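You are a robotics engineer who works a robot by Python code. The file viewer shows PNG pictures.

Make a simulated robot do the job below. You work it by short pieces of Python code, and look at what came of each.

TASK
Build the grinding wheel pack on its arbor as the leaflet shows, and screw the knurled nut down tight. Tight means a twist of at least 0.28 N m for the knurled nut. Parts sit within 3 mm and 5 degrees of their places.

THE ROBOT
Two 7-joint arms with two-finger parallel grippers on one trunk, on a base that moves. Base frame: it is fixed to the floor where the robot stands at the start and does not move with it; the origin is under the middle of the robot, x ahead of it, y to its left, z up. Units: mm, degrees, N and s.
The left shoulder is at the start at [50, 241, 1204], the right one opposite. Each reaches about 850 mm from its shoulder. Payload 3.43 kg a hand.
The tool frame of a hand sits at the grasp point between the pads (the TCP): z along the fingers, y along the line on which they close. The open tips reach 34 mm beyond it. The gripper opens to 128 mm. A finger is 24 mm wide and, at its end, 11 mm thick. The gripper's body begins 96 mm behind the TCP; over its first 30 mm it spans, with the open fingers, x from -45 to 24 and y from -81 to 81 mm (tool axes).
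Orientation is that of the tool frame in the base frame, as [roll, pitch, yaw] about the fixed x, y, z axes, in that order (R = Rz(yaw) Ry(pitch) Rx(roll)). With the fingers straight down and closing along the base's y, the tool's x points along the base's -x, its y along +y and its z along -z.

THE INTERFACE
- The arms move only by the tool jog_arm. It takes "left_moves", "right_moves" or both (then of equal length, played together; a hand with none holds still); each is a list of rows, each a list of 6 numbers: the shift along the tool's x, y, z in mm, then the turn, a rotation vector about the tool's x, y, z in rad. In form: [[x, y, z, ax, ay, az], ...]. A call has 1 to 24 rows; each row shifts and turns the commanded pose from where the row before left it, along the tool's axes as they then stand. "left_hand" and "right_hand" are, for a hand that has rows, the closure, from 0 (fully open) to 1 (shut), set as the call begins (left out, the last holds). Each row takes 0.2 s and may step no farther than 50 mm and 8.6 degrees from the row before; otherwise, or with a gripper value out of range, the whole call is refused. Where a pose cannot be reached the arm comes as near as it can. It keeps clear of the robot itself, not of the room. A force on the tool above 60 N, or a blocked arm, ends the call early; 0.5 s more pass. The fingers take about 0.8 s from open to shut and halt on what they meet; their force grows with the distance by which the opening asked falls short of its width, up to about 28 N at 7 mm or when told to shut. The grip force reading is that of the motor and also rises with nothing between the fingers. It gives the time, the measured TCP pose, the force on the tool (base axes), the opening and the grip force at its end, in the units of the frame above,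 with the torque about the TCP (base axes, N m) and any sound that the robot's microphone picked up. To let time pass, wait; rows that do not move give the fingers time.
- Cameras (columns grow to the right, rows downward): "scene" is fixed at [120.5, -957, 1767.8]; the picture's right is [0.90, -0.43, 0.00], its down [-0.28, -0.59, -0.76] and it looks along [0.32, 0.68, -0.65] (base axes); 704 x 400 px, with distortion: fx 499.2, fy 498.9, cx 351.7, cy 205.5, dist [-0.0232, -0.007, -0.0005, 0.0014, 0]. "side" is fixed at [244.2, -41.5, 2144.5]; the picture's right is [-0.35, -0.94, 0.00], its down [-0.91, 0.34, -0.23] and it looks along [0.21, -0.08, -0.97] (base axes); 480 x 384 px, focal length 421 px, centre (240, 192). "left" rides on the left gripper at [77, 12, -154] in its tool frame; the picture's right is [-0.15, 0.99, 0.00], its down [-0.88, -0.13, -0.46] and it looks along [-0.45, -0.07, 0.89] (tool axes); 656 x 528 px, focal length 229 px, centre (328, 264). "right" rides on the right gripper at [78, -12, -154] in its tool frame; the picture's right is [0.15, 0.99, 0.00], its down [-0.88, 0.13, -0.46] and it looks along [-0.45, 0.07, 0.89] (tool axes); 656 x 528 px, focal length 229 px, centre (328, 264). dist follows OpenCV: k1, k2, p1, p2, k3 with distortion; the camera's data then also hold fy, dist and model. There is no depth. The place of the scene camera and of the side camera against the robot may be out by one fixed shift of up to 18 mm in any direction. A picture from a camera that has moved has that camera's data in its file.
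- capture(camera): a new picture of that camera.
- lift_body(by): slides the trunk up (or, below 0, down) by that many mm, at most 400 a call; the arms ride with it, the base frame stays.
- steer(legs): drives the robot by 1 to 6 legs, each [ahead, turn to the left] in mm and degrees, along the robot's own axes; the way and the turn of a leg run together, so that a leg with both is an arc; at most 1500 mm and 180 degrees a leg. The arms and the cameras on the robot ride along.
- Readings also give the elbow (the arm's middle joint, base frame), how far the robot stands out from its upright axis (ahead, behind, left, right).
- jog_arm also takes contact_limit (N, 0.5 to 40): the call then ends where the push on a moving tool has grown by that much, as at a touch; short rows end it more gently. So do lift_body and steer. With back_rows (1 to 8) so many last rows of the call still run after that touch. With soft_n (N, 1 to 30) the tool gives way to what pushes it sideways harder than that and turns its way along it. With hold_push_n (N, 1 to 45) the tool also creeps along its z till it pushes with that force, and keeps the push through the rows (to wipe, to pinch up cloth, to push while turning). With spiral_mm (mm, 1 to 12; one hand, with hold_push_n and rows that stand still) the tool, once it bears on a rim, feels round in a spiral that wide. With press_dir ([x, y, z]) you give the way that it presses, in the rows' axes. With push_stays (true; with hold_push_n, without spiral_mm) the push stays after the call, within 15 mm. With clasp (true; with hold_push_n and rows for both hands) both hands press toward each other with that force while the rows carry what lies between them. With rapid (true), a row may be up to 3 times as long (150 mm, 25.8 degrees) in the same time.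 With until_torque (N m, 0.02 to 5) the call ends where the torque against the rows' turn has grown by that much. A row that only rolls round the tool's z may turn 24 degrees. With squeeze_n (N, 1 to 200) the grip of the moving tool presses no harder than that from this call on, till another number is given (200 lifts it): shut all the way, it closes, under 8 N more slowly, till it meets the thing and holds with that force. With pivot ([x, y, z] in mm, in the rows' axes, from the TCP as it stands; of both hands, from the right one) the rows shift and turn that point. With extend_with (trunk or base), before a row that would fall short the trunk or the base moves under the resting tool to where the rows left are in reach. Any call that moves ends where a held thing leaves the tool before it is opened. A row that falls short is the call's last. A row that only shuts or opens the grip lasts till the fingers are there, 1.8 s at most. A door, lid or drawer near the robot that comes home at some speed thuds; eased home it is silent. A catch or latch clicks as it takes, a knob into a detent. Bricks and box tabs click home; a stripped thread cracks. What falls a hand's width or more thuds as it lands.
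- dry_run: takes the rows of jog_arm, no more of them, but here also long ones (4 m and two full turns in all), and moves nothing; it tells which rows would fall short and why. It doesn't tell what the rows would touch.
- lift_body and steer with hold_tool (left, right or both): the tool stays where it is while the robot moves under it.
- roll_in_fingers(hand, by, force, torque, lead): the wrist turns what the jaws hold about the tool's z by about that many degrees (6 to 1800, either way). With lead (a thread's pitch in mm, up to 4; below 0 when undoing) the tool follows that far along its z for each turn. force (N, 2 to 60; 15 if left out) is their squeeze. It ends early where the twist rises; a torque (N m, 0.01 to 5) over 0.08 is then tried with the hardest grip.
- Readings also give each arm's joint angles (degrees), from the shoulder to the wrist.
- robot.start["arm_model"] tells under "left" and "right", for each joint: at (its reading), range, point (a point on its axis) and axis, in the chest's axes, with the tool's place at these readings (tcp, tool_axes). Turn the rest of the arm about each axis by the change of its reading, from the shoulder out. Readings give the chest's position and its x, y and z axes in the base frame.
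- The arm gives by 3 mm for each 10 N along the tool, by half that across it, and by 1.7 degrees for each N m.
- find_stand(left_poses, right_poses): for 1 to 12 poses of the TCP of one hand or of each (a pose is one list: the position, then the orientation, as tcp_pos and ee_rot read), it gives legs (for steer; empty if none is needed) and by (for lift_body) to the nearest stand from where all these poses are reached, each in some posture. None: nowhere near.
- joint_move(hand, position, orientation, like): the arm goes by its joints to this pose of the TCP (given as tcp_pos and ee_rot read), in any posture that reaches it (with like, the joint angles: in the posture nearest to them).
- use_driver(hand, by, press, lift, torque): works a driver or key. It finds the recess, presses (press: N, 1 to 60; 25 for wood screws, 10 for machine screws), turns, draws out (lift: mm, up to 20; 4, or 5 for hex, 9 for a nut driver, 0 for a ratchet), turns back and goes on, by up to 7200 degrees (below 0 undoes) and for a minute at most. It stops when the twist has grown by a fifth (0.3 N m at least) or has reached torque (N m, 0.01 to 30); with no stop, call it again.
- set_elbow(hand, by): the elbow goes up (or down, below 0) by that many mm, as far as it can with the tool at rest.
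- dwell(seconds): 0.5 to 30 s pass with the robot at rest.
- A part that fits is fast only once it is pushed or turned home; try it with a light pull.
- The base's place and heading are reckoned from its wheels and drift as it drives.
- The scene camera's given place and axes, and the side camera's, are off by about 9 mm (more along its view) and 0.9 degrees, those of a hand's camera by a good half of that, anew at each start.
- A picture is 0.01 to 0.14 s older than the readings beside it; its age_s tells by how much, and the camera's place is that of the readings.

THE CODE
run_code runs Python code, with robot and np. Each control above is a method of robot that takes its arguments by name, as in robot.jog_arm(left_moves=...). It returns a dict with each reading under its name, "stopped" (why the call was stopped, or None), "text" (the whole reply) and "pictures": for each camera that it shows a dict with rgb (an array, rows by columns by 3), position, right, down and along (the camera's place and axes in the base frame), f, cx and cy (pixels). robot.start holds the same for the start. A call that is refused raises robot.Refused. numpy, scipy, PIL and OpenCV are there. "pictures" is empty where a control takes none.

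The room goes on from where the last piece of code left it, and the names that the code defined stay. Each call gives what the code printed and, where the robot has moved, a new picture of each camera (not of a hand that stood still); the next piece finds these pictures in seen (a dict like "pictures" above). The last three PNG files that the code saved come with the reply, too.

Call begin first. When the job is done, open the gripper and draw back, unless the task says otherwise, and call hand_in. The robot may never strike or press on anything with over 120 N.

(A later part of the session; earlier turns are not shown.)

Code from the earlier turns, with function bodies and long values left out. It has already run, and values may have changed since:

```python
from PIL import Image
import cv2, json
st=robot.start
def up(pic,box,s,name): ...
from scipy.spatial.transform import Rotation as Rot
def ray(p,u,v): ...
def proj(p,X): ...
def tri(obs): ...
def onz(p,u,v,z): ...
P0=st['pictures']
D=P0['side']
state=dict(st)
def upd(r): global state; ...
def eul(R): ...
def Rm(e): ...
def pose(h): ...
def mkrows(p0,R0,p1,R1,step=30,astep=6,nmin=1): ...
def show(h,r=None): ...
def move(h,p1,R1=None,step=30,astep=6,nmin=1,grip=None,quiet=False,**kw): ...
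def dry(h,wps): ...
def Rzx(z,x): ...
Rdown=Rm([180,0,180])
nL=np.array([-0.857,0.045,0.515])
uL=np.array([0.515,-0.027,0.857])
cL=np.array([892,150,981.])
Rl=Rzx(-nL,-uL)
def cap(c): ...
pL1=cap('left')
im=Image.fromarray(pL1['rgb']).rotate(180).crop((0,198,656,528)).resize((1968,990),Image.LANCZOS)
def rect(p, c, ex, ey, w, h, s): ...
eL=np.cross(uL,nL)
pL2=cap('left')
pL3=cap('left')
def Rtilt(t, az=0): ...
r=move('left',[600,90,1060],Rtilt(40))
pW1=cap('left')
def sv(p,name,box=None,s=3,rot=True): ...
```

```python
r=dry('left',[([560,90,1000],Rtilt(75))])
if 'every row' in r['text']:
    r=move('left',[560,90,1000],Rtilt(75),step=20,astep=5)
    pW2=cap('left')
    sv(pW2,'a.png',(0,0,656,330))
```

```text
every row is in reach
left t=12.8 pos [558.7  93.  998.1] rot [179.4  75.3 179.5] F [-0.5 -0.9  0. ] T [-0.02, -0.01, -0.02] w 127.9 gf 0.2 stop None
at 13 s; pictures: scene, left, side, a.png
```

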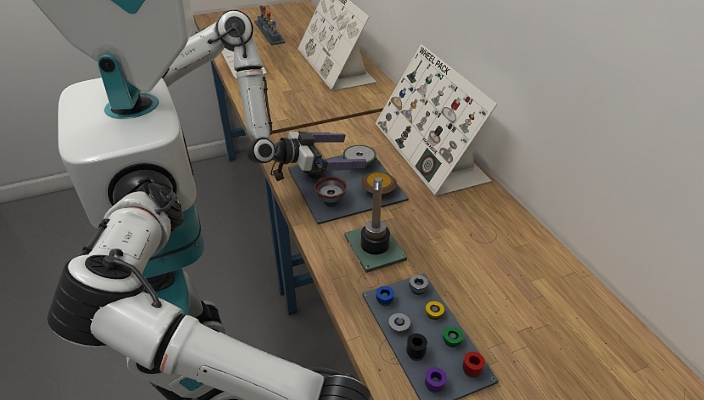

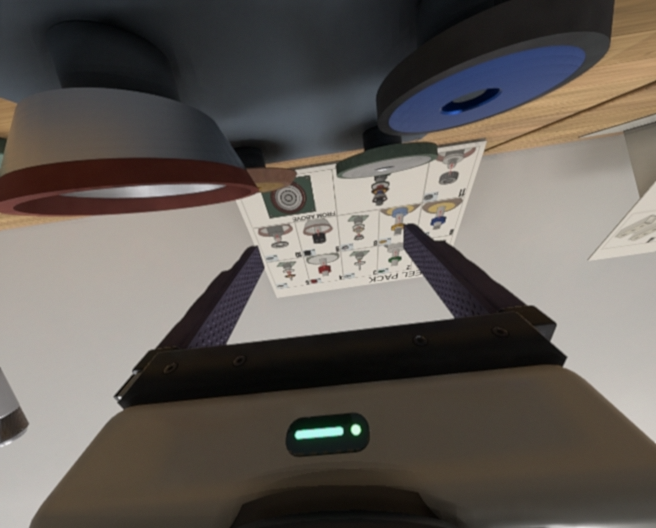

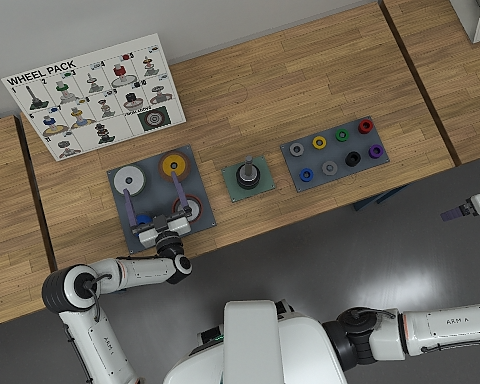

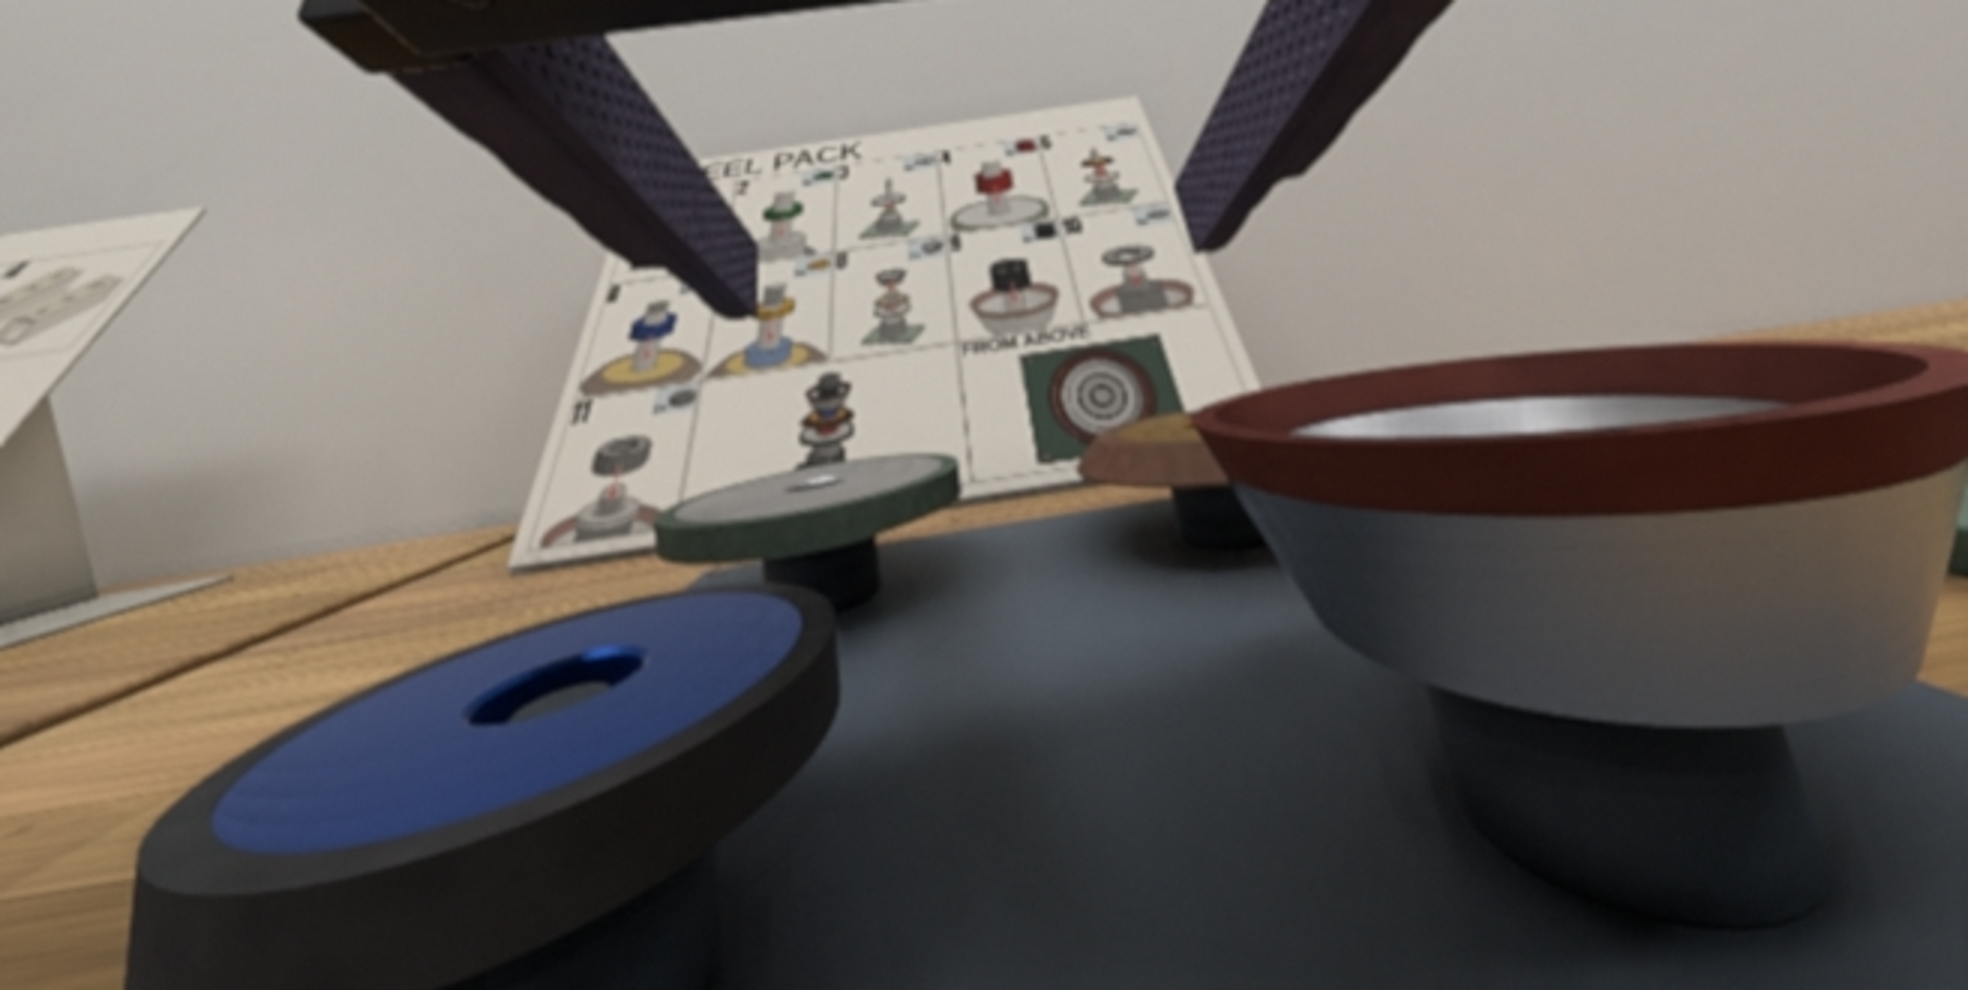

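```python
r=move('left',[540,110,1100],Rtilt(60))
r=move('left',[340,200,1160],Rdown)
r=move('right',[260,-420,1160],Rdown)
print(r['text'])
for z in (860,880):
    print([onz(D,u,v,z) for u,v in [(65,301),(240,238),(455,166)]])
print(pW2['position'])
```

```text
left t=14.0 pos [ 542.   107.1 1101.1] rot [-179.9   59.5 -179.9] F [ 0.4 -0.6  0.1] T [-0.01, 0.01, 0.01] w 127.9 gf 0.1 stop None
left t=16.5 pos [ 338.4  201.  1161. ] rot [-179.7    0.3  179.8] F [-0.4  0.1  0. ] T [0.01, -0.06, 0.0] w 127.9 gf 0.0 stop None
right t=19.1 pos [ 251.5 -467.8 1134.6] rot [-180.     0.1 -179.6] F [ 0.4 -1.1  0.2] T [0.04, 0.05, 0.0] w 128.0 gf 0.0 stop None
clock: 19.1
left_tcp_pos: [338.7, 200.5, 1161.0]
left_ee_rot: [-179.8, 0.4, 179.9]
left_ft_force: [-0.3, -0.6, -0.1]
left_wrist_torque: [0.0, 0.0, 0.0]
left_grip_width: 127.9
left_finger_force: 0.1
left_joint angles: [146.5, 47.5, -117.6, 118.4, -50.9, 89.0, -118.9]
left_elbow: [179.0, 458.2, 1388.8]
right_tcp_pos: [251.5, -467.8, 1134.6]
right_ee_rot: [-180.0, 0.1, -179.6]
right_ft_force: [0.4, -1.1, 0.2]
right_wrist_torque: [0.04, 0.05, 0.0]
right_grip_width: 128.0
right_finger_force: 0.0
right_joint angles: [23.8, 146.6, -31.2, 119.1, -42.1, 72.7, 172.9]
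right_elbow: [-36.5, -422.8, 1445.9]
right hand out of reach, approached as far as the arm can: row 11 (row 11: joint 2, 7 at its end (1 is at the shoulder); short by 26.0 mm and 0.0 degrees)
right joints allow a turn about the tool's z of: [0.0, -360.0]
trunk travel left (down, up): [-379.0, 22.0]
robot x, y, heading: [2.0, 0.2, 0.1]
stands out: [384.0, 280.0, 526.0, 549.0]
chest position: [-0.7, 0.3, 1207.3]
chest axes: [[1.0, 0.0, 0.0001], [0.0, 1.0, 0.0004], [-0.0001, -0.0004, 1.0]]
[array([397.1, 453.2, 860. ]), array([390.5, -96.2, 860. ]), array([ 365.6, -816.4,  860. ])]
[array([394.7, 445.5, 880. ]), array([388.2, -95.4, 880. ]), array([ 363.7, -804.4,  880. ])]
[390.8 104.1 963.5]
at 19 s; pictures: scene, right, left, side
```

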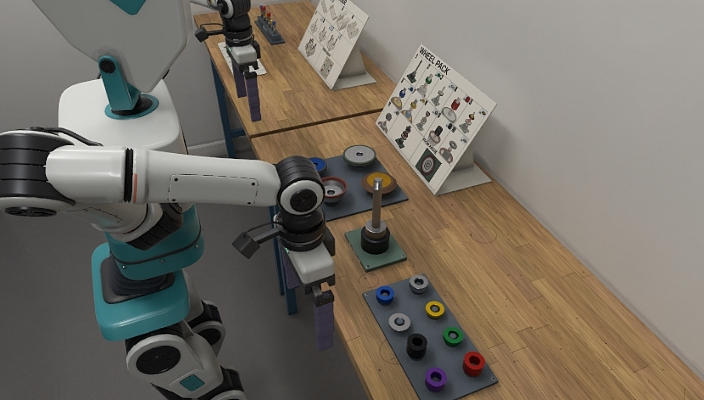

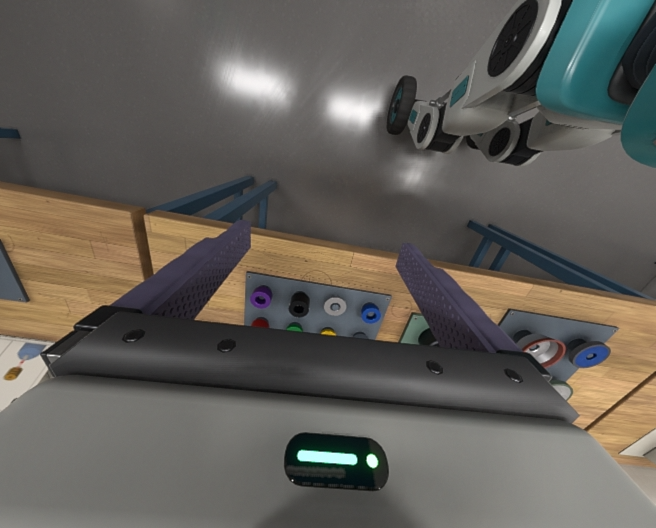

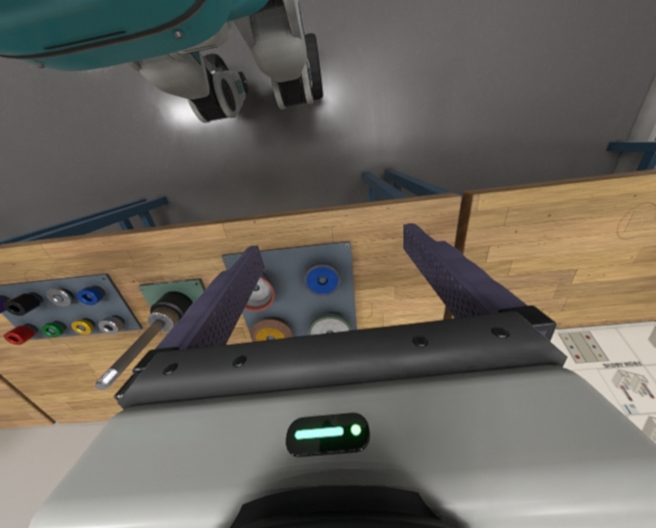

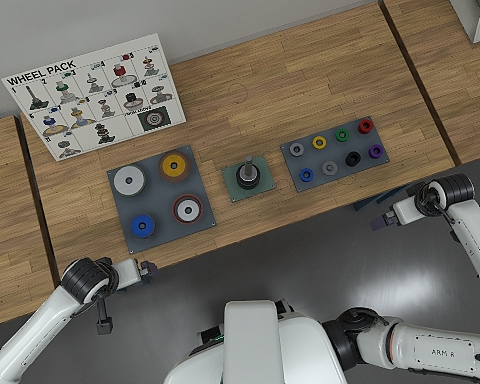

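```python
r=upd(robot.steer(legs=[[0,-90],[170,0],[0,88],[70,0]]))
print(r['text'])
```

```text
clock: 29.0
left_tcp_pos: [412.1, 25.4, 1160.5]
left_ee_rot: [-179.7, 0.1, 178.3]
left_ft_force: [0.6, -0.1, 0.1]
left_wrist_torque: [0.01, 0.05, -0.01]
left_grip_width: 127.9
left_finger_force: 0.1
left_joint angles: [146.2, 47.6, -117.4, 118.3, -50.9, 89.2, -118.8]
left_elbow: [262.8, 289.0, 1388.5]
right_tcp_pos: [305.8, -640.3, 1133.5]
right_ee_rot: [179.6, -0.1, 178.9]
right_ft_force: [0.0, -0.2, 0.1]
right_wrist_torque: [0.03, 0.01, 0.0]
right_grip_width: 128.0
right_finger_force: 0.1
right_joint angles: [23.8, 146.4, -31.3, 118.8, -41.9, 72.8, 172.7]
right_elbow: [19.9, -586.3, 1445.0]
trunk travel left (down, up): [-379.0, 23.0]
robot x, y, heading: [68.8, -161.5, -1.7]
stands out: [386.0, 280.0, 526.0, 550.0]
chest position: [67.5, -164.6, 1207.9]
chest axes: [[0.9996, -0.027, -0.0007], [0.027, 0.9996, 0.0], [0.0007, 0.0, 1.0]]
at 29 s; pictures: scene, right, left, side
```

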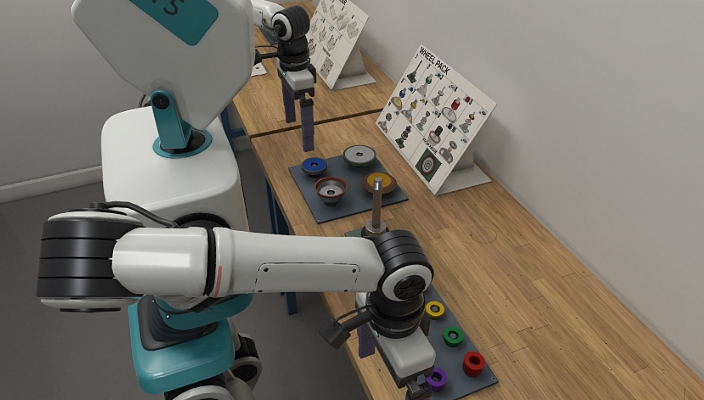

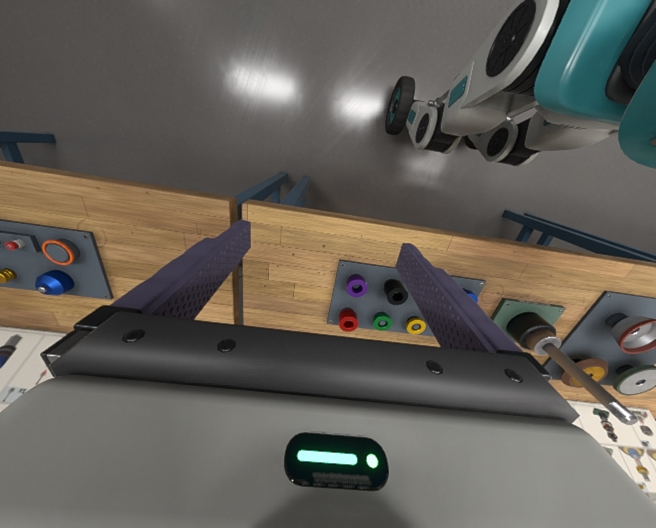

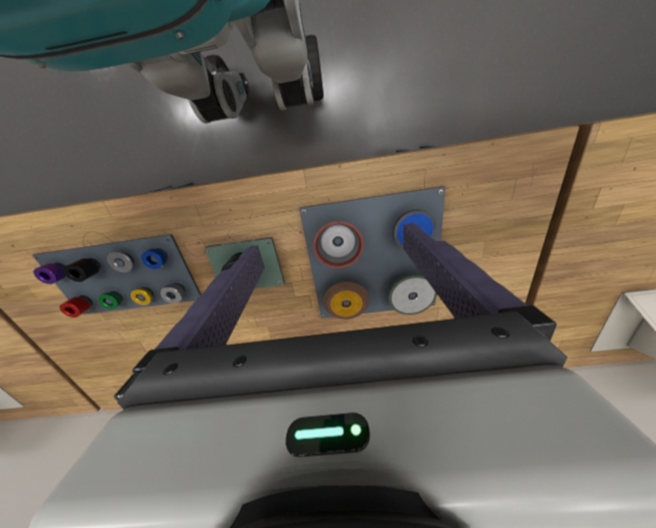

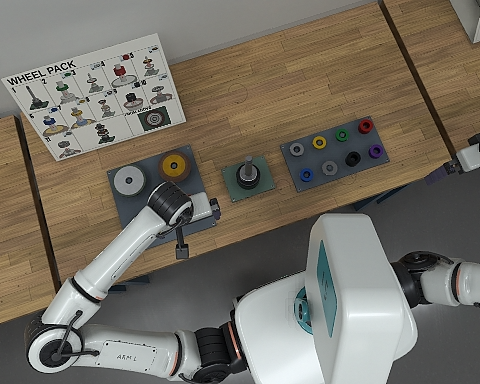

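```python
def Rw(t,az):
    t=np.radians(t);a=np.radians(az)
    return Rzx([np.sin(t)*np.cos(a),np.sin(t)*np.sin(a),-np.cos(t)],[np.cos(t)*np.cos(a),np.cos(t)*np.sin(a),np.sin(t)])
r=dry('right',[([400,-560,1100],Rw(0,-90)),([500,-470,1050],Rw(20,0))])
if 'every row' in r['text']:
    move('right',[400,-560,1100],Rw(0,-90))
    r=move('right',[500,-470,1050],Rw(20,0))
    print(r['text'])
```

```text
every row is in reach
right t=32.6 pos [ 401.3 -559.8 1101.6] rot [179.8   0.1 -90. ] F [-0.2 -0.5  0.5] T [-0.02, -0.01, 0.03] w 128.0 gf 0.0 stop None
right t=36.3 pos [ 500.8 -470.5 1048.7] rot [179.6 -20.3   0.1] F [ 1.   0.  -0.5] T [-0.01, 0.03, 0.0] w 128.0 gf 0.1 stop None
clock: 36.3
left_tcp_pos: [411.9, 25.5, 1160.9]
left_ee_rot: [-179.7, 0.1, 178.3]
left_ft_force: [-0.5, -0.5, 0.0]
left_wrist_torque: [-0.02, 0.02, 0.0]
left_grip_width: 127.9
left_finger_force: 0.0
left_joint angles: [146.2, 47.5, -117.4, 118.2, -50.8, 89.2, -118.8]
left_elbow: [262.4, 286.7, 1389.1]
right_tcp_pos: [500.8, -470.5, 1048.7]
right_ee_rot: [179.6, -20.3, 0.1]
right_ft_force: [1.0, 0.0, -0.5]
right_wrist_torque: [-0.01, 0.03, 0.0]
right_grip_width: 128.0
right_finger_force: 0.1
right_joint angles: [-26.0, 126.0, 26.4, 124.6, -82.2, 55.9, 52.7]
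right_elbow: [204.5, -655.4, 1369.5]
right joints allow a turn about the tool's z of: [130.0, -220.0]
trunk travel left (down, up): [-379.0, 23.0]
robot x, y, heading: [69.2, -161.4, -1.7]
stands out: [473.0, 280.0, 526.0, 561.0]
chest position: [68.2, -165.5, 1207.1]
chest axes: [[0.9996, -0.027, 0.0], [0.027, 0.9996, 0.0], [0.0, 0.0, 1.0]]
at 36 s; pictures: scene, right, side
```

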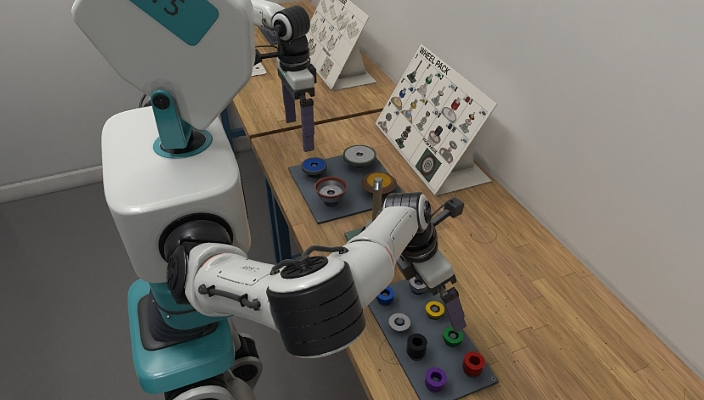

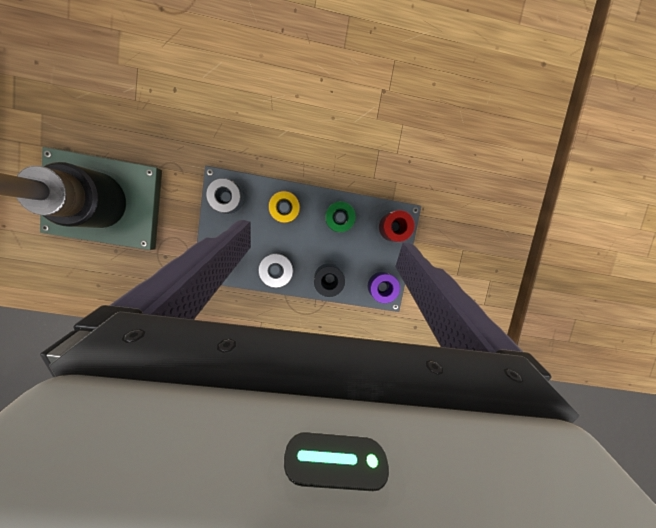

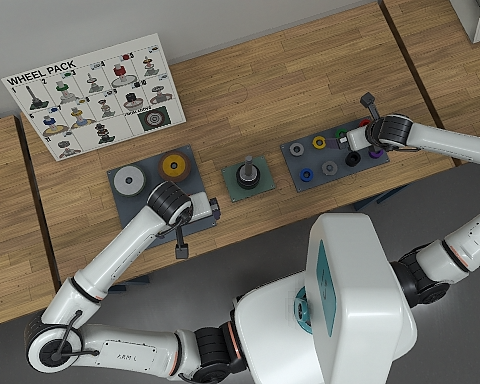

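```python
def snap(h):
    r=robot.capture(camera=h);upd(r)
    p=dict(r['pictures'][h]);p['tp'],p['tR']=pose(h);p['w']=state[h+'_grip_width'];return p
r=robot.capture(camera='right');print(r.keys());print(r['text'])
VR=[snap('right')]
views=[([500,-470,990],20,0),([480,-400,1000],25,30),([500,-520,1000],20,-35),([540,-470,1000],0,0),([520,-480,1010],5,70),([520,-460,1010],5,-80),([470,-470,1000],45,0),([500,-420,1020],45,50),([480,-370,1060],25,60)]
for p,t,a in views:
    r=move('right',p,Rw(t,a))
    if r['stopped'] or 'out of reach' in r['text']: print(r['text'])
    if r['stopped']:break
    robot.dwell(seconds=0.6)
    VR.append(snap('right'))
def sheet(ims,name,cols=3):
    ims=[np.asarray(i) for i in ims];h,w=ims[0].shape[:2];rows=(len(ims)+cols-1)//cols
    o=np.zeros((rows*h,cols*w,3),np.uint8)
    for i,m in enumerate(ims):o[i//cols*h:i//cols*h+h,i%cols*w:i%cols*w+w]=m
    Image.fromarray(o).save(name)
sheet([v['rgb'][:350] for v in VR],'a.png')
```

```text
dict_keys(['stopped', 'text', 'taken', 'pictures'])
taken
right t=37.2 pos [ 499.9 -469.3  989.4] rot [-179.7  -19.8   -0.3] F [ 0.7 -0.3  0. ] T [-0.02, -0.01, -0.02] w 128.0 gf 0.0 stop None
right t=39.3 pos [ 479.3 -401.4 1002.6] rot [179.6 -25.   30.6] F [-0.2  0.4  0.3] T [0.01, -0.01, -0.01] w 128.0 gf 0.0 stop None
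right t=42.5 pos [ 497.6 -519.1  998.4] rot [-179.6  -19.8  -35.8] F [ 0.3 -0.4 -0.3] T [-0.01, -0.01, -0.01] w 128.0 gf 0.0 stop None
right t=44.9 pos [ 539.8 -469.5  998.6] rot [180.    0.2   0.6] F [ 0.8 -0.3  0. ] T [-0.01, 0.02, -0.01] w 128.0 gf 0.1 stop None
right t=48.3 pos [ 521.4 -480.2 1010.5] rot [179.8  -4.9  70. ] F [0.1 0.7 0.8] T [0.03, -0.03, -0.04] w 128.0 gf 0.1 stop None
right t=54.8 pos [ 520.5 -459.4 1009.8] rot [179.9  -5.  -80.1] F [1.  0.6 0.4] T [0.02, -0.05, 0.03] w 128.0 gf 0.1 stop None
right t=58.1 pos [ 479.8 -467.9 1001.6] rot [-174.   -37.9  -18.7] F [-0.1 -0.4  0.6] T [0.02, 0.0, 0.01] w 128.0 gf 0.1 stop None
clock: 58.1
left_tcp_pos: [411.7, 25.4, 1160.9]
left_ee_rot: [-179.7, 0.1, 178.3]
left_ft_force: [-0.6, 0.0, -0.2]
left_wrist_torque: [0.0, -0.05, -0.02]
left_grip_width: 127.9
left_finger_force: 0.1
left_joint angles: [146.3, 47.6, -117.3, 118.2, -50.8, 89.3, -118.8]
left_elbow: [263.0, 287.2, 1383.5]
right_tcp_pos: [479.8, -467.9, 1001.6]
right_ee_rot: [-174.0, -37.9, -18.7]
right_ft_force: [-0.1, -0.4, 0.6]
right_wrist_torque: [0.02, 0.0, 0.01]
right_grip_width: 128.0
right_finger_force: 0.1
right_joint angles: [-33.0, 119.6, 21.2, 143.8, -131.3, 58.5, 104.9]
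right_elbow: [204.4, -677.2, 1328.7]
right hand out of reach, approached as far as the arm can: row 13 (row 13: joint 4 at its end (1 is at the shoulder); short by 4.0 mm and 5.0 degrees)
right joints allow a turn about the tool's z of: [80.0, -300.0]
trunk travel left (down, up): [-379.0, 23.0]
robot x, y, heading: [69.2, -161.5, -1.7]
stands out: [466.0, 280.0, 526.0, 578.0]
chest position: [67.6, -165.4, 1207.0]
chest axes: [[0.9996, -0.027, 0.0002], [0.027, 0.9996, 0.0001], [-0.0002, -0.0001, 1.0]]
right t=61.3 pos [ 499.  -420.7 1020.1] rot [179.4 -45.   50.6] F [0.  0.4 0. ] T [-0.01, 0.01, -0.02] w 128.0 gf 0.1 stop None
right t=62.7 pos [ 490.9 -399.  1036.9] rot [179.2 -36.6  54.8] F [-0.2 -0.5  0.1] T [0.03, 0.0, -0.02] w 128.0 gf 0.1 stop None
clock: 62.7
left_tcp_pos: [411.9, 25.7, 1160.8]
left_ee_rot: [-179.7, 0.1, 178.3]
left_ft_force: [0.4, -0.1, -0.3]
left_wrist_torque: [-0.02, -0.04, 0.01]
left_grip_width: 127.9
left_finger_force: 0.0
left_joint angles: [146.2, 47.5, -117.4, 118.2, -50.8, 89.3, -118.8]
left_elbow: [260.3, 290.1, 1388.4]
right_tcp_pos: [490.9, -399.0, 1036.9]
right_ee_rot: [179.2, -36.6, 54.8]
right_ft_force: [-0.2, -0.5, 0.1]
right_wrist_torque: [0.03, 0.0, -0.02]
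right_grip_width: 128.0
right_finger_force: 0.1
right_joint angles: [-19.5, 147.3, -3.6, 125.7, -161.8, -19.1, 88.4]
right_elbow: [213.7, -579.2, 1446.1]
right hand out of reach, approached as far as the arm can: row 2 (row 2: joint 2, 5 at its end (1 is at the shoulder); short by 5.0 mm and 2.0 degrees)
right joints allow a turn about the tool's z of: [80.0, -260.0]
trunk travel left (down, up): [-379.0, 23.0]
robot x, y, heading: [69.2, -161.5, -1.7]
stands out: [508.0, 280.0, 527.0, 477.0]
chest position: [68.8, -165.9, 1207.2]
chest axes: [[0.9996, -0.027, 0.0], [0.027, 0.9996, -0.0002], [0.0, 0.0002, 1.0]]
at 63 s; pictures: scene, right, side, a.png
```

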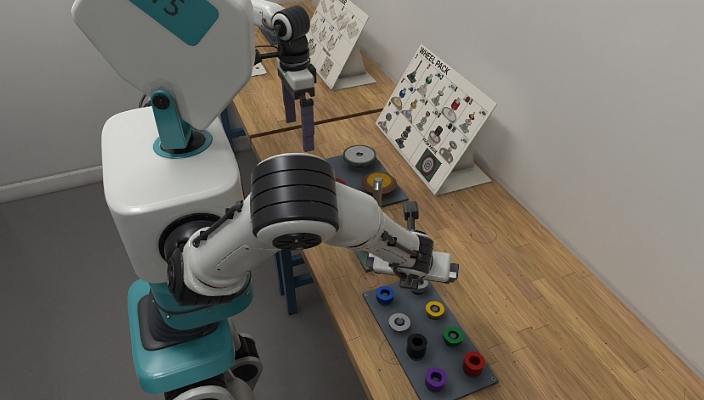

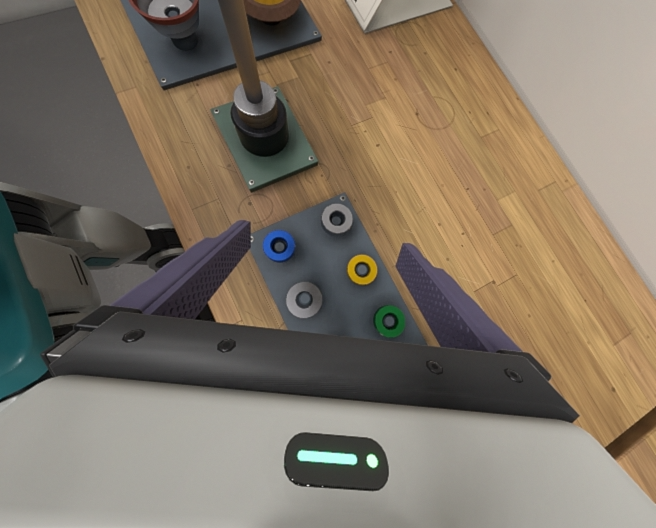

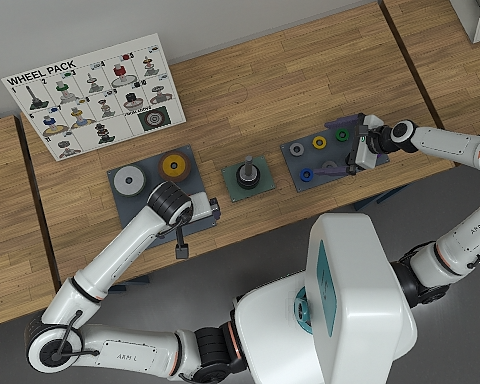

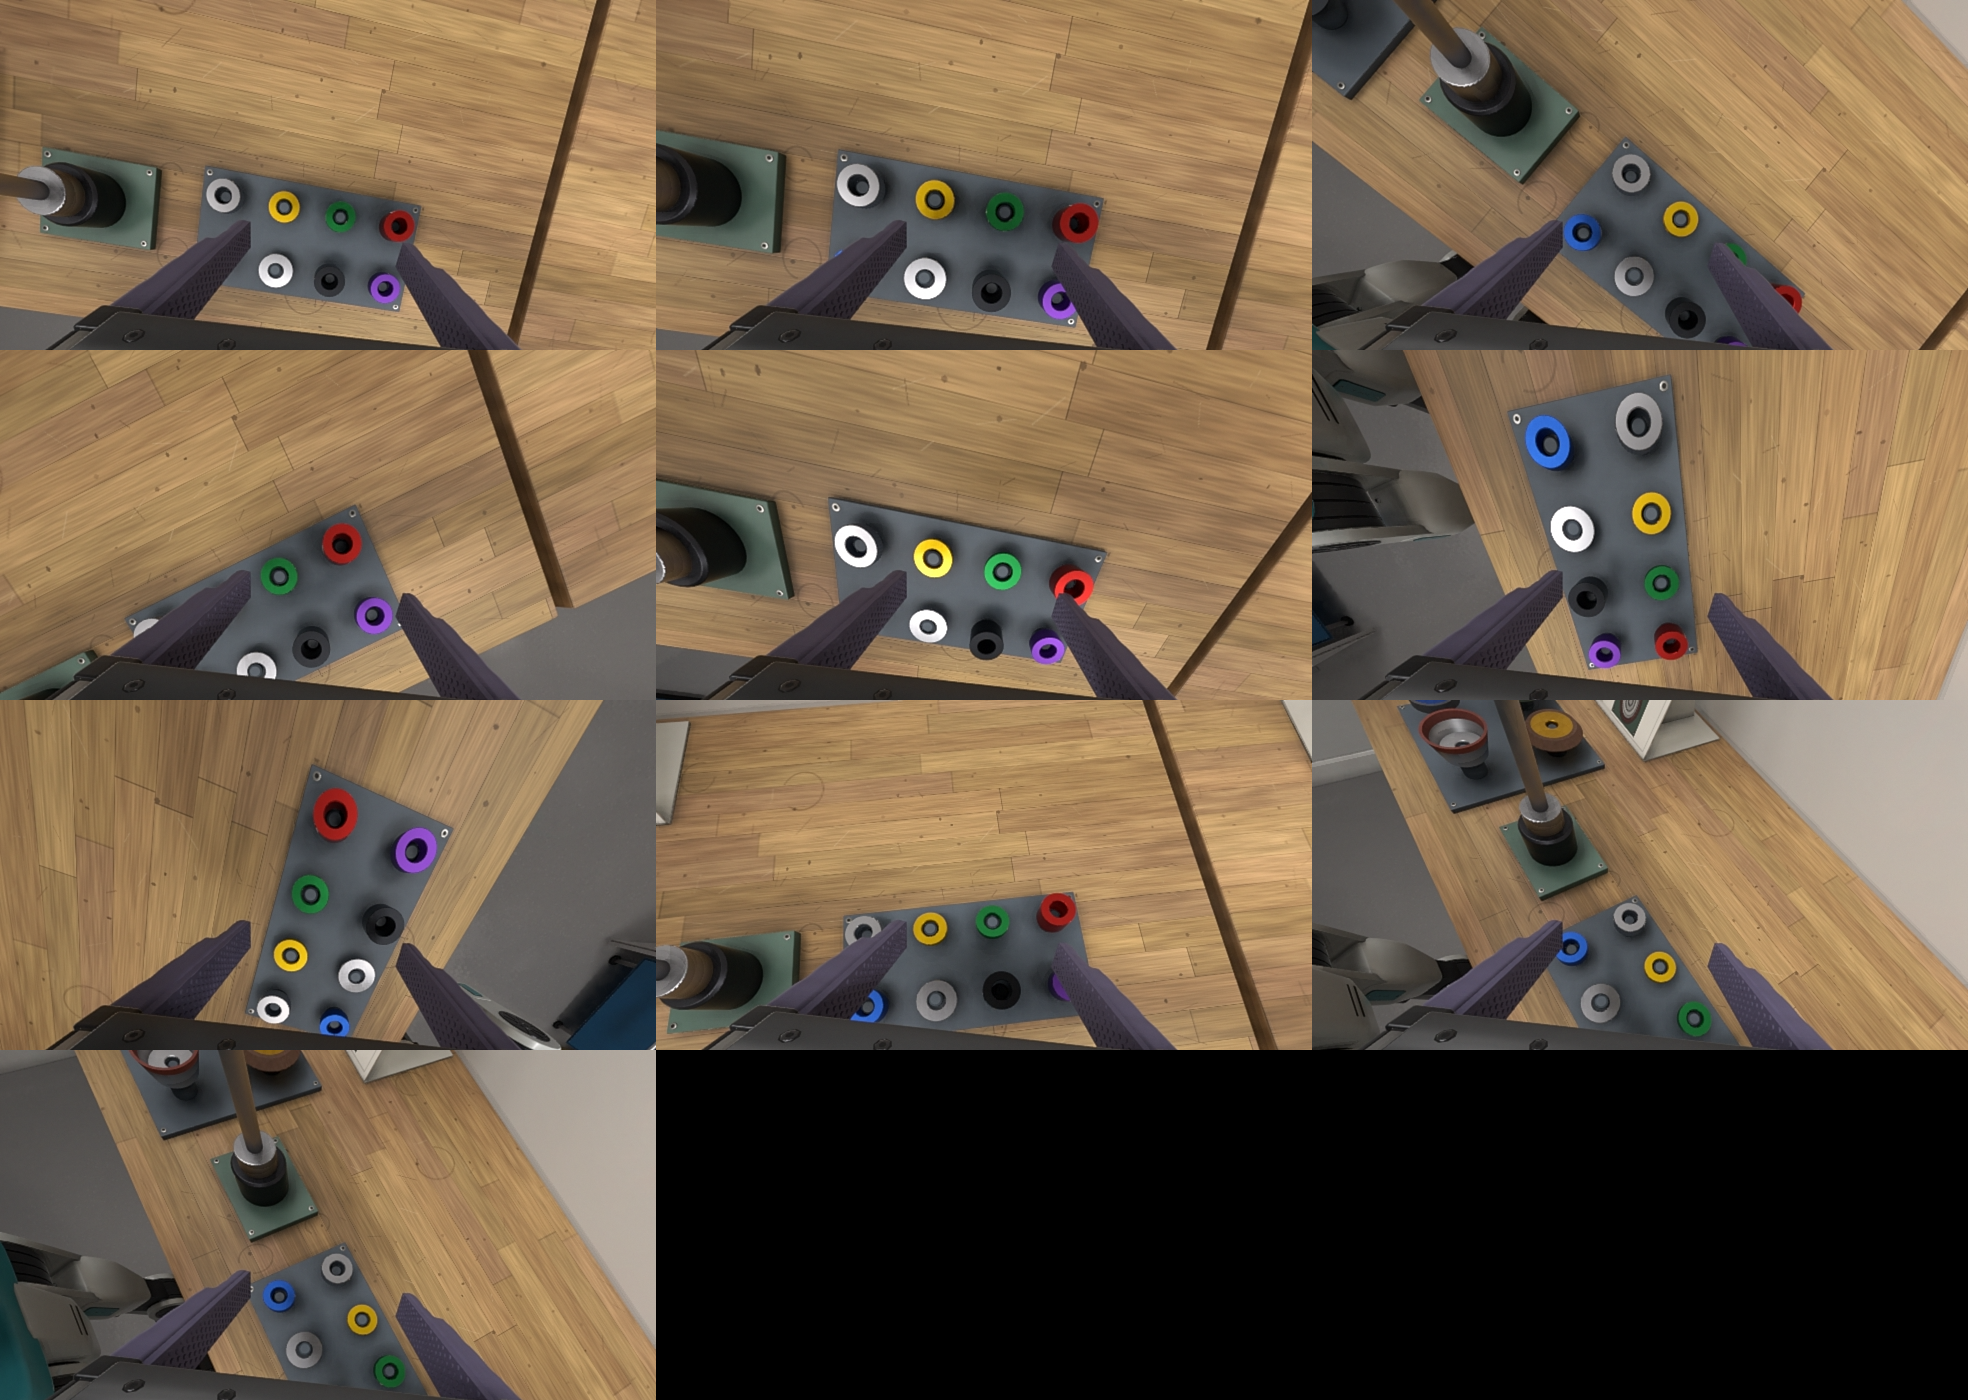

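```python
from scipy.optimize import least_squares
def camRT(p):
    R=np.stack([p['right'],p['down'],p['along']],1);U,_,Vt=np.linalg.svd(R);return U@Vt,np.array(p['position'],float)
MN={}
for h in('left','right'):
    Rc,pc=camRT(P0[h]);Rt=Rm(st[h+'_ee_rot']);pt=np.array(st[h+'_tcp_pos'])
    MN[h]=(Rt.T@Rc,Rt.T@(pc-pt));print(h,MN[h][1],np.round(MN[h][0].T,4).tolist())
def corr(p,d):
    Rc,pc=camRT(p);R2=Rc@Rot.from_rotvec(np.radians(d[3:6])).as_matrix()
    q=dict(p);q['position']=pc+Rc@d[:3];q['right'],q['down'],q['along']=R2.T
    if len(d)>6:q['f']=p['f']*(1+d[6]/100)
    return q
def onzv(p,uv,z):
    uv=np.asarray(uv,float);d=((uv[:,0:1]-p['cx'])/p['f'])*p['right']+((uv[:,1:2]-p['cy'])/p['f'])*p['down']+p['along']
    return p['position']+d*((z-p['position'][2])/d[:,2:3])
def gmask(h):
    m=np.zeros((528,656),np.uint8)
    if h=='right':poly=[(0,0),(655,0),(655,340),(530,340),(420,235),(390,235),(390,275),(420,335),(215,312),(258,250),(258,212),(190,232),(90,300),(0,330)]
    else:poly=[(0,0),(655,0),(655,300),(530,295),(420,215),(396,215),(396,255),(440,310),(240,335),(272,270),(268,238),(235,245),(140,340),(0,340)]
    cv2.fillPoly(m,[np.array(poly)],255);return m
def planematches(V,h,z,c,w,hh,d=np.zeros(6),sr=14):
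    s=1.0;R=[];M=[]
    xs=c[0]+np.arange(int(w))-w/2;ys=c[1]+np.arange(int(hh))-hh/2
    X,Y=np.meshgrid(xs,ys);Pts=np.stack([X,Y,np.full_like(X,z)],-1)
    for v in V:
        q=corr(v,d);uv=proj(q,Pts.reshape(-1,3)).reshape(X.shape+(2,)).astype(np.float32)
        front=((Pts-q['position'])@q['along']>0)&(np.linalg.norm(Pts-q['position'],axis=2)<520)
        rgb=v['rgb'].astype(np.float32)
        wood=((rgb[...,0]>rgb[...,2]*1.3)&(rgb[...,0]<rgb[...,2]*2.6)&(rgb[...,1]>rgb[...,0]*0.65)&(rgb[...,0]>90)).astype(np.uint8)*255
        wood=cv2.morphologyEx(wood,cv2.MORPH_CLOSE,np.ones((3,3)))&gmask(h)
        g=cv2.remap(rgb.mean(2),uv[...,0],uv[...,1],cv2.INTER_CUBIC);g=cv2.GaussianBlur(g,(0,0),0.8)-cv2.GaussianBlur(g,(0,0),4)
        R.append(g);M.append((cv2.remap(wood,uv[...,0],uv[...,1],cv2.INTER_NEAREST)>0)&front)
    out=[];k=16
    for i in range(len(V)):
        er=cv2.erode(M[i].astype(np.uint8),np.ones((2*k+7,2*k+7)),borderValue=0)
        cs=cv2.goodFeaturesToTrack(R[i],150,0.03,18,mask=er,blockSize=7)
        if cs is None:continue
        for j in range(len(V)):
            if j==i:continue
            erj=cv2.erode(M[j].astype(np.uint8),np.ones((2*k+7,2*k+7)),borderValue=0)
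            for x,y in cs[:,0].astype(int):
                if not erj[y,x] or min(x,y)<k+sr or x+k+sr>=w or y+k+sr>=hh:continue
                cc=cv2.matchTemplate(R[j][y-k-sr:y+k+sr+1,x-k-sr:x+k+sr+1],R[i][y-k:y+k+1,x-k:x+k+1],cv2.TM_CCOEFF_NORMED)
                _,mx,_,(a,b)=cv2.minMaxLoc(cc)
                if mx<0.7 or min(a,b)<1 or max(a,b)>=2*sr:continue
                da=(cc[b,a-1]-cc[b,a+1])/(2*(cc[b,a-1]-2*mx+cc[b,a+1]));db=(cc[b-1,a]-cc[b+1,a])/(2*(cc[b-1,a]-2*mx+cc[b+1,a]))
                Pi=Pts[y,x];Pj=Pi+[a+da-sr,b+db-sr,0]
                out.append((i,j,*proj(corr(V[i],d),Pi)[0],*proj(corr(V[j],d),Pj)[0]))
    return np.array(out),R
# rough table height from tray screws
print(tri([(VR[0],209.5,172),(VR[4],835.5-656,507-350),(VR[5],1663.5-1312,385.5-350)]))
print(tri([(VR[0],395.5,307),(VR[6],444.5,833-700),(VR[5],1592-1312,665-350)]))
```

```text
left [  77.1   11.5 -154.3] [[-0.1448, 0.9895, -0.0004], [-0.8802, -0.1289, -0.4568], [-0.452, -0.0658, 0.8896]]
right [  76.8  -13.4 -155.5] [[0.1486, 0.9889, 0.0008], [-0.8803, 0.1326, -0.4556], [-0.4506, 0.067, 0.8902]]
(array([ 583.5, -305.1,  885.2]), array([1.9, 0.3, 1.8]))
(array([ 425.4, -598.9,  881.8]), array([1.2, 0.7, 1.7]))
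at 63 s; pictures: none, as the robot has not moved
```

```python
for v in VR:
    Rc,pc=camRT(v);print(v['tR'].T@(pc-v['tp']),np.degrees(Rot.from_matrix(MN['right'][0].T@v['tR'].T@Rc).as_rotvec()).round(2).tolist())
def ba(V,m,x0,sp=0.6,sa=0.12,fitf=False):
    n=len(V);I=m[:,0].astype(int);J=m[:,1].astype(int)
    def f(x):
        d=x[:7].copy();z=x[7];e=x[8:].reshape(n,6)
        if not fitf:d[6]=0
        Q=[corr(V[i],d+np.r_[e[i],0]) for i in range(n)]
        A=np.zeros((len(m),3));B=A.copy()
        for i in range(n):
            if (I==i).any():A[I==i]=onzv(Q[i],m[I==i,2:4],z)
            if (J==i).any():B[J==i]=onzv(Q[i],m[J==i,4:6],z)
        r=(A-B)[:,:2].ravel()/0.5
        r=np.sign(r)*np.sqrt(2*(np.sqrt(1+r*r)-1))
        return np.r_[r,(e/[sp,sp,sp,sa,sa,sa]).ravel(),x[:3]/4,x[3:6]/0.6,x[6]/1]
    s=least_squares(f,np.r_[x0,np.zeros(n*6)])
    C=np.linalg.inv(s.jac.T@s.jac)
    print('n',len(m),'cost/n',round(s.cost/len(m),2),'d',s.x[:8].round(2).tolist(),'sd',np.sqrt(np.diag(C))[:8].round(2).tolist())
    return s.x
x=np.r_[np.zeros(7),874]
for it in range(2):
    m,Rr=planematches(VR,'right',x[7],(620,-450),560,760,x[:6],14 if it==0 else 6)
    x=ba(VR,m,x[:8])
print(x[8:].reshape(-1,6).round(2).tolist())
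xR=x.copy()
_=ba(VR,m,x[:8],fitf=True)
```

```text
[  77.6  -10.6 -155.8] [-0.08, 0.05, 0.12]
[  78.3  -10.5 -155.7] [-0.09, -0.04, 0.12]
[  76.6  -11.7 -154.6] [-0.0, -0.15, 0.38]
[  78.1  -11.  -153.1] [0.05, 0.13, -0.07]
[  77.    -9.8 -155.1] [0.13, 0.05, 0.4]
[  76.3  -12.5 -154.7] [0.02, -0.1, 0.31]
[  77.2   -9.2 -155.8] [0.03, -0.11, 0.1]
[  78.6  -10.8 -155.1] [-0.15, 0.05, 0.11]
[  77.7  -11.6 -155.6] [0.09, -0.18, 0.26]
[  76.8  -10.4 -154.9] [0.14, -0.07, 0.12]
n 2793 cost/n 0.31 d [2.64, 3.19, 7.96, 0.27, -0.2, 0.14, -0.0, 885.38] sd [0.33, 0.33, 1.09, 0.05, 0.05, 0.13, 1.0, 1.06]
n 2555 cost/n 0.21 d [2.63, 3.03, 6.38, 0.27, -0.19, 0.13, -0.0, 884.35] sd [0.33, 0.33, 1.09, 0.05, 0.05, 0.13, 1.0, 1.06]
[[0.27, 0.36, 1.19, -0.05, -0.08, -0.0], [-0.14, 0.79, 0.65, 0.16, -0.03, -0.01], [1.25, 0.16, -0.34, 0.05, 0.0, -0.05], [-0.47, 0.17, -1.39, 0.03, -0.02, 0.03], [-1.06, 0.48, 0.2, -0.04, -0.01, -0.06], [-0.03, -0.64, -0.61, -0.1, -0.07, -0.03], [0.06, -0.7, 0.61, 0.04, 0.06, 0.07], [-0.11, -0.83, -0.47, 0.06, 0.03, 0.07], [0.6, -0.09, 0.29, -0.1, 0.12, -0.07], [-0.3, 0.37, 0.02, -0.02, -0.01, 0.05]]
n 2555 cost/n 0.21 d [2.6, 3.03, 5.36, 0.27, -0.18, 0.13, 0.23, 884.86] sd [0.33, 0.33, 1.31, 0.05, 0.05, 0.13, 0.16, 1.12]
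at 63 s; pictures: none, as the robot has not moved
```

```python
QR=[corr(VR[i],xR[:6]+xR[8:].reshape(-1,6)[i]) for i in range(len(VR))]
print(tri([(QR[0],209.5,172),(QR[4],835.5-656,507-350),(QR[5],1663.5-1312,385.5-350)]))
print(tri([(QR[0],395.5,307),(QR[6],444.5,833-700),(QR[5],1592-1312,665-350)]))
def sh(i,u,v):return (QR[i],u-656*(i%3),v-350*(i//3))
init={'nut':[sh(0,223,195),sh(1,858,186),sh(2,1631,173),sh(5,1638,421),sh(6,273,1009),sh(8,1629,916)],
'yellow':[sh(0,284,206),sh(2,1681,218),sh(5,1651,513),sh(6,290,955),sh(8,1660,966),sh(4,933,558)],
'green':[sh(0,340,215),sh(3,279,576),sh(5,1661,583),sh(6,310,894),sh(8,1695,1018),sh(4,1002,572)],
'red':[sh(0,398,226),sh(3,342,543),sh(5,1671,645),sh(6,335,814),sh(7,1058,909)],
'blue':[sh(2,1582,232),sh(5,1548,442),sh(6,334,1026),sh(8,1571,946),sh(9,279,1295)],
'washer':[sh(0,275,270),sh(2,1634,276),sh(5,1572,529),sh(6,356,975),sh(7,936,1000),sh(4,928,626)],
'black':[sh(0,329,281),sh(3,311,649),sh(5,1587,597),sh(6,383,925),sh(7,1001,990),sh(4,986,645)],
'purple':[sh(0,385,288),sh(3,374,615),sh(5,1604,654),sh(6,416,850),sh(4,1047,651)]}
PT={}
for k,o in init.items():
    X,e=tri(o);PT[k]=X;print(k,X,e)
def rectz(q,c,w=70,s=4):
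    return rect(q,c,(0,-1,0),(1,0,0),w,w,s)
ims=[]
for k in ['green','red','blue','yellow','black','washer','nut']:
    for i in range(10):
        im=rectz(QR[i],PT[k],64,3).copy();cv2.circle(im,(96,96),60,(255,0,255),1);cv2.circle(im,(96,96),30,(255,0,255),1);ims.append(im)
sheet(ims,'a.png',10)
```

```text
(array([ 580.5, -313.8,  893.2]), array([0.2, 0.1, 0.2]))
(array([ 429.6, -591.9,  894.2]), array([0.5, 0.3, 0.7]))
nut [ 550.2 -343.5  918.9] [0.3 0.9 0.6 0.7 0.5 0.6]
yellow [ 548.4 -417.4  911. ] [0.3 0.3 0.6 0.1 0.1 0.1]
green [ 545.5 -491.   913.7] [1.6 0.7 0.6 0.4 0.5 0.5]
red [ 542.9 -565.4  925.5] [0.7 0.2 0.  0.2 0.3]
blue [ 468.3 -341.   917.3] [0.6 0.4 0.5 0.9 0.3]
washer [ 463.7 -415.1  907.6] [0.5 0.5 0.4 0.5 0.1 0.1]
black [ 462.2 -486.2  928.9] [0.6 0.9 1.5 1.  0.4 0.9]
purple [ 460.3 -561.9  923.3] [0.5 0.7 0.5 0.6 0.7]
at 63 s; pictures: a.png
```

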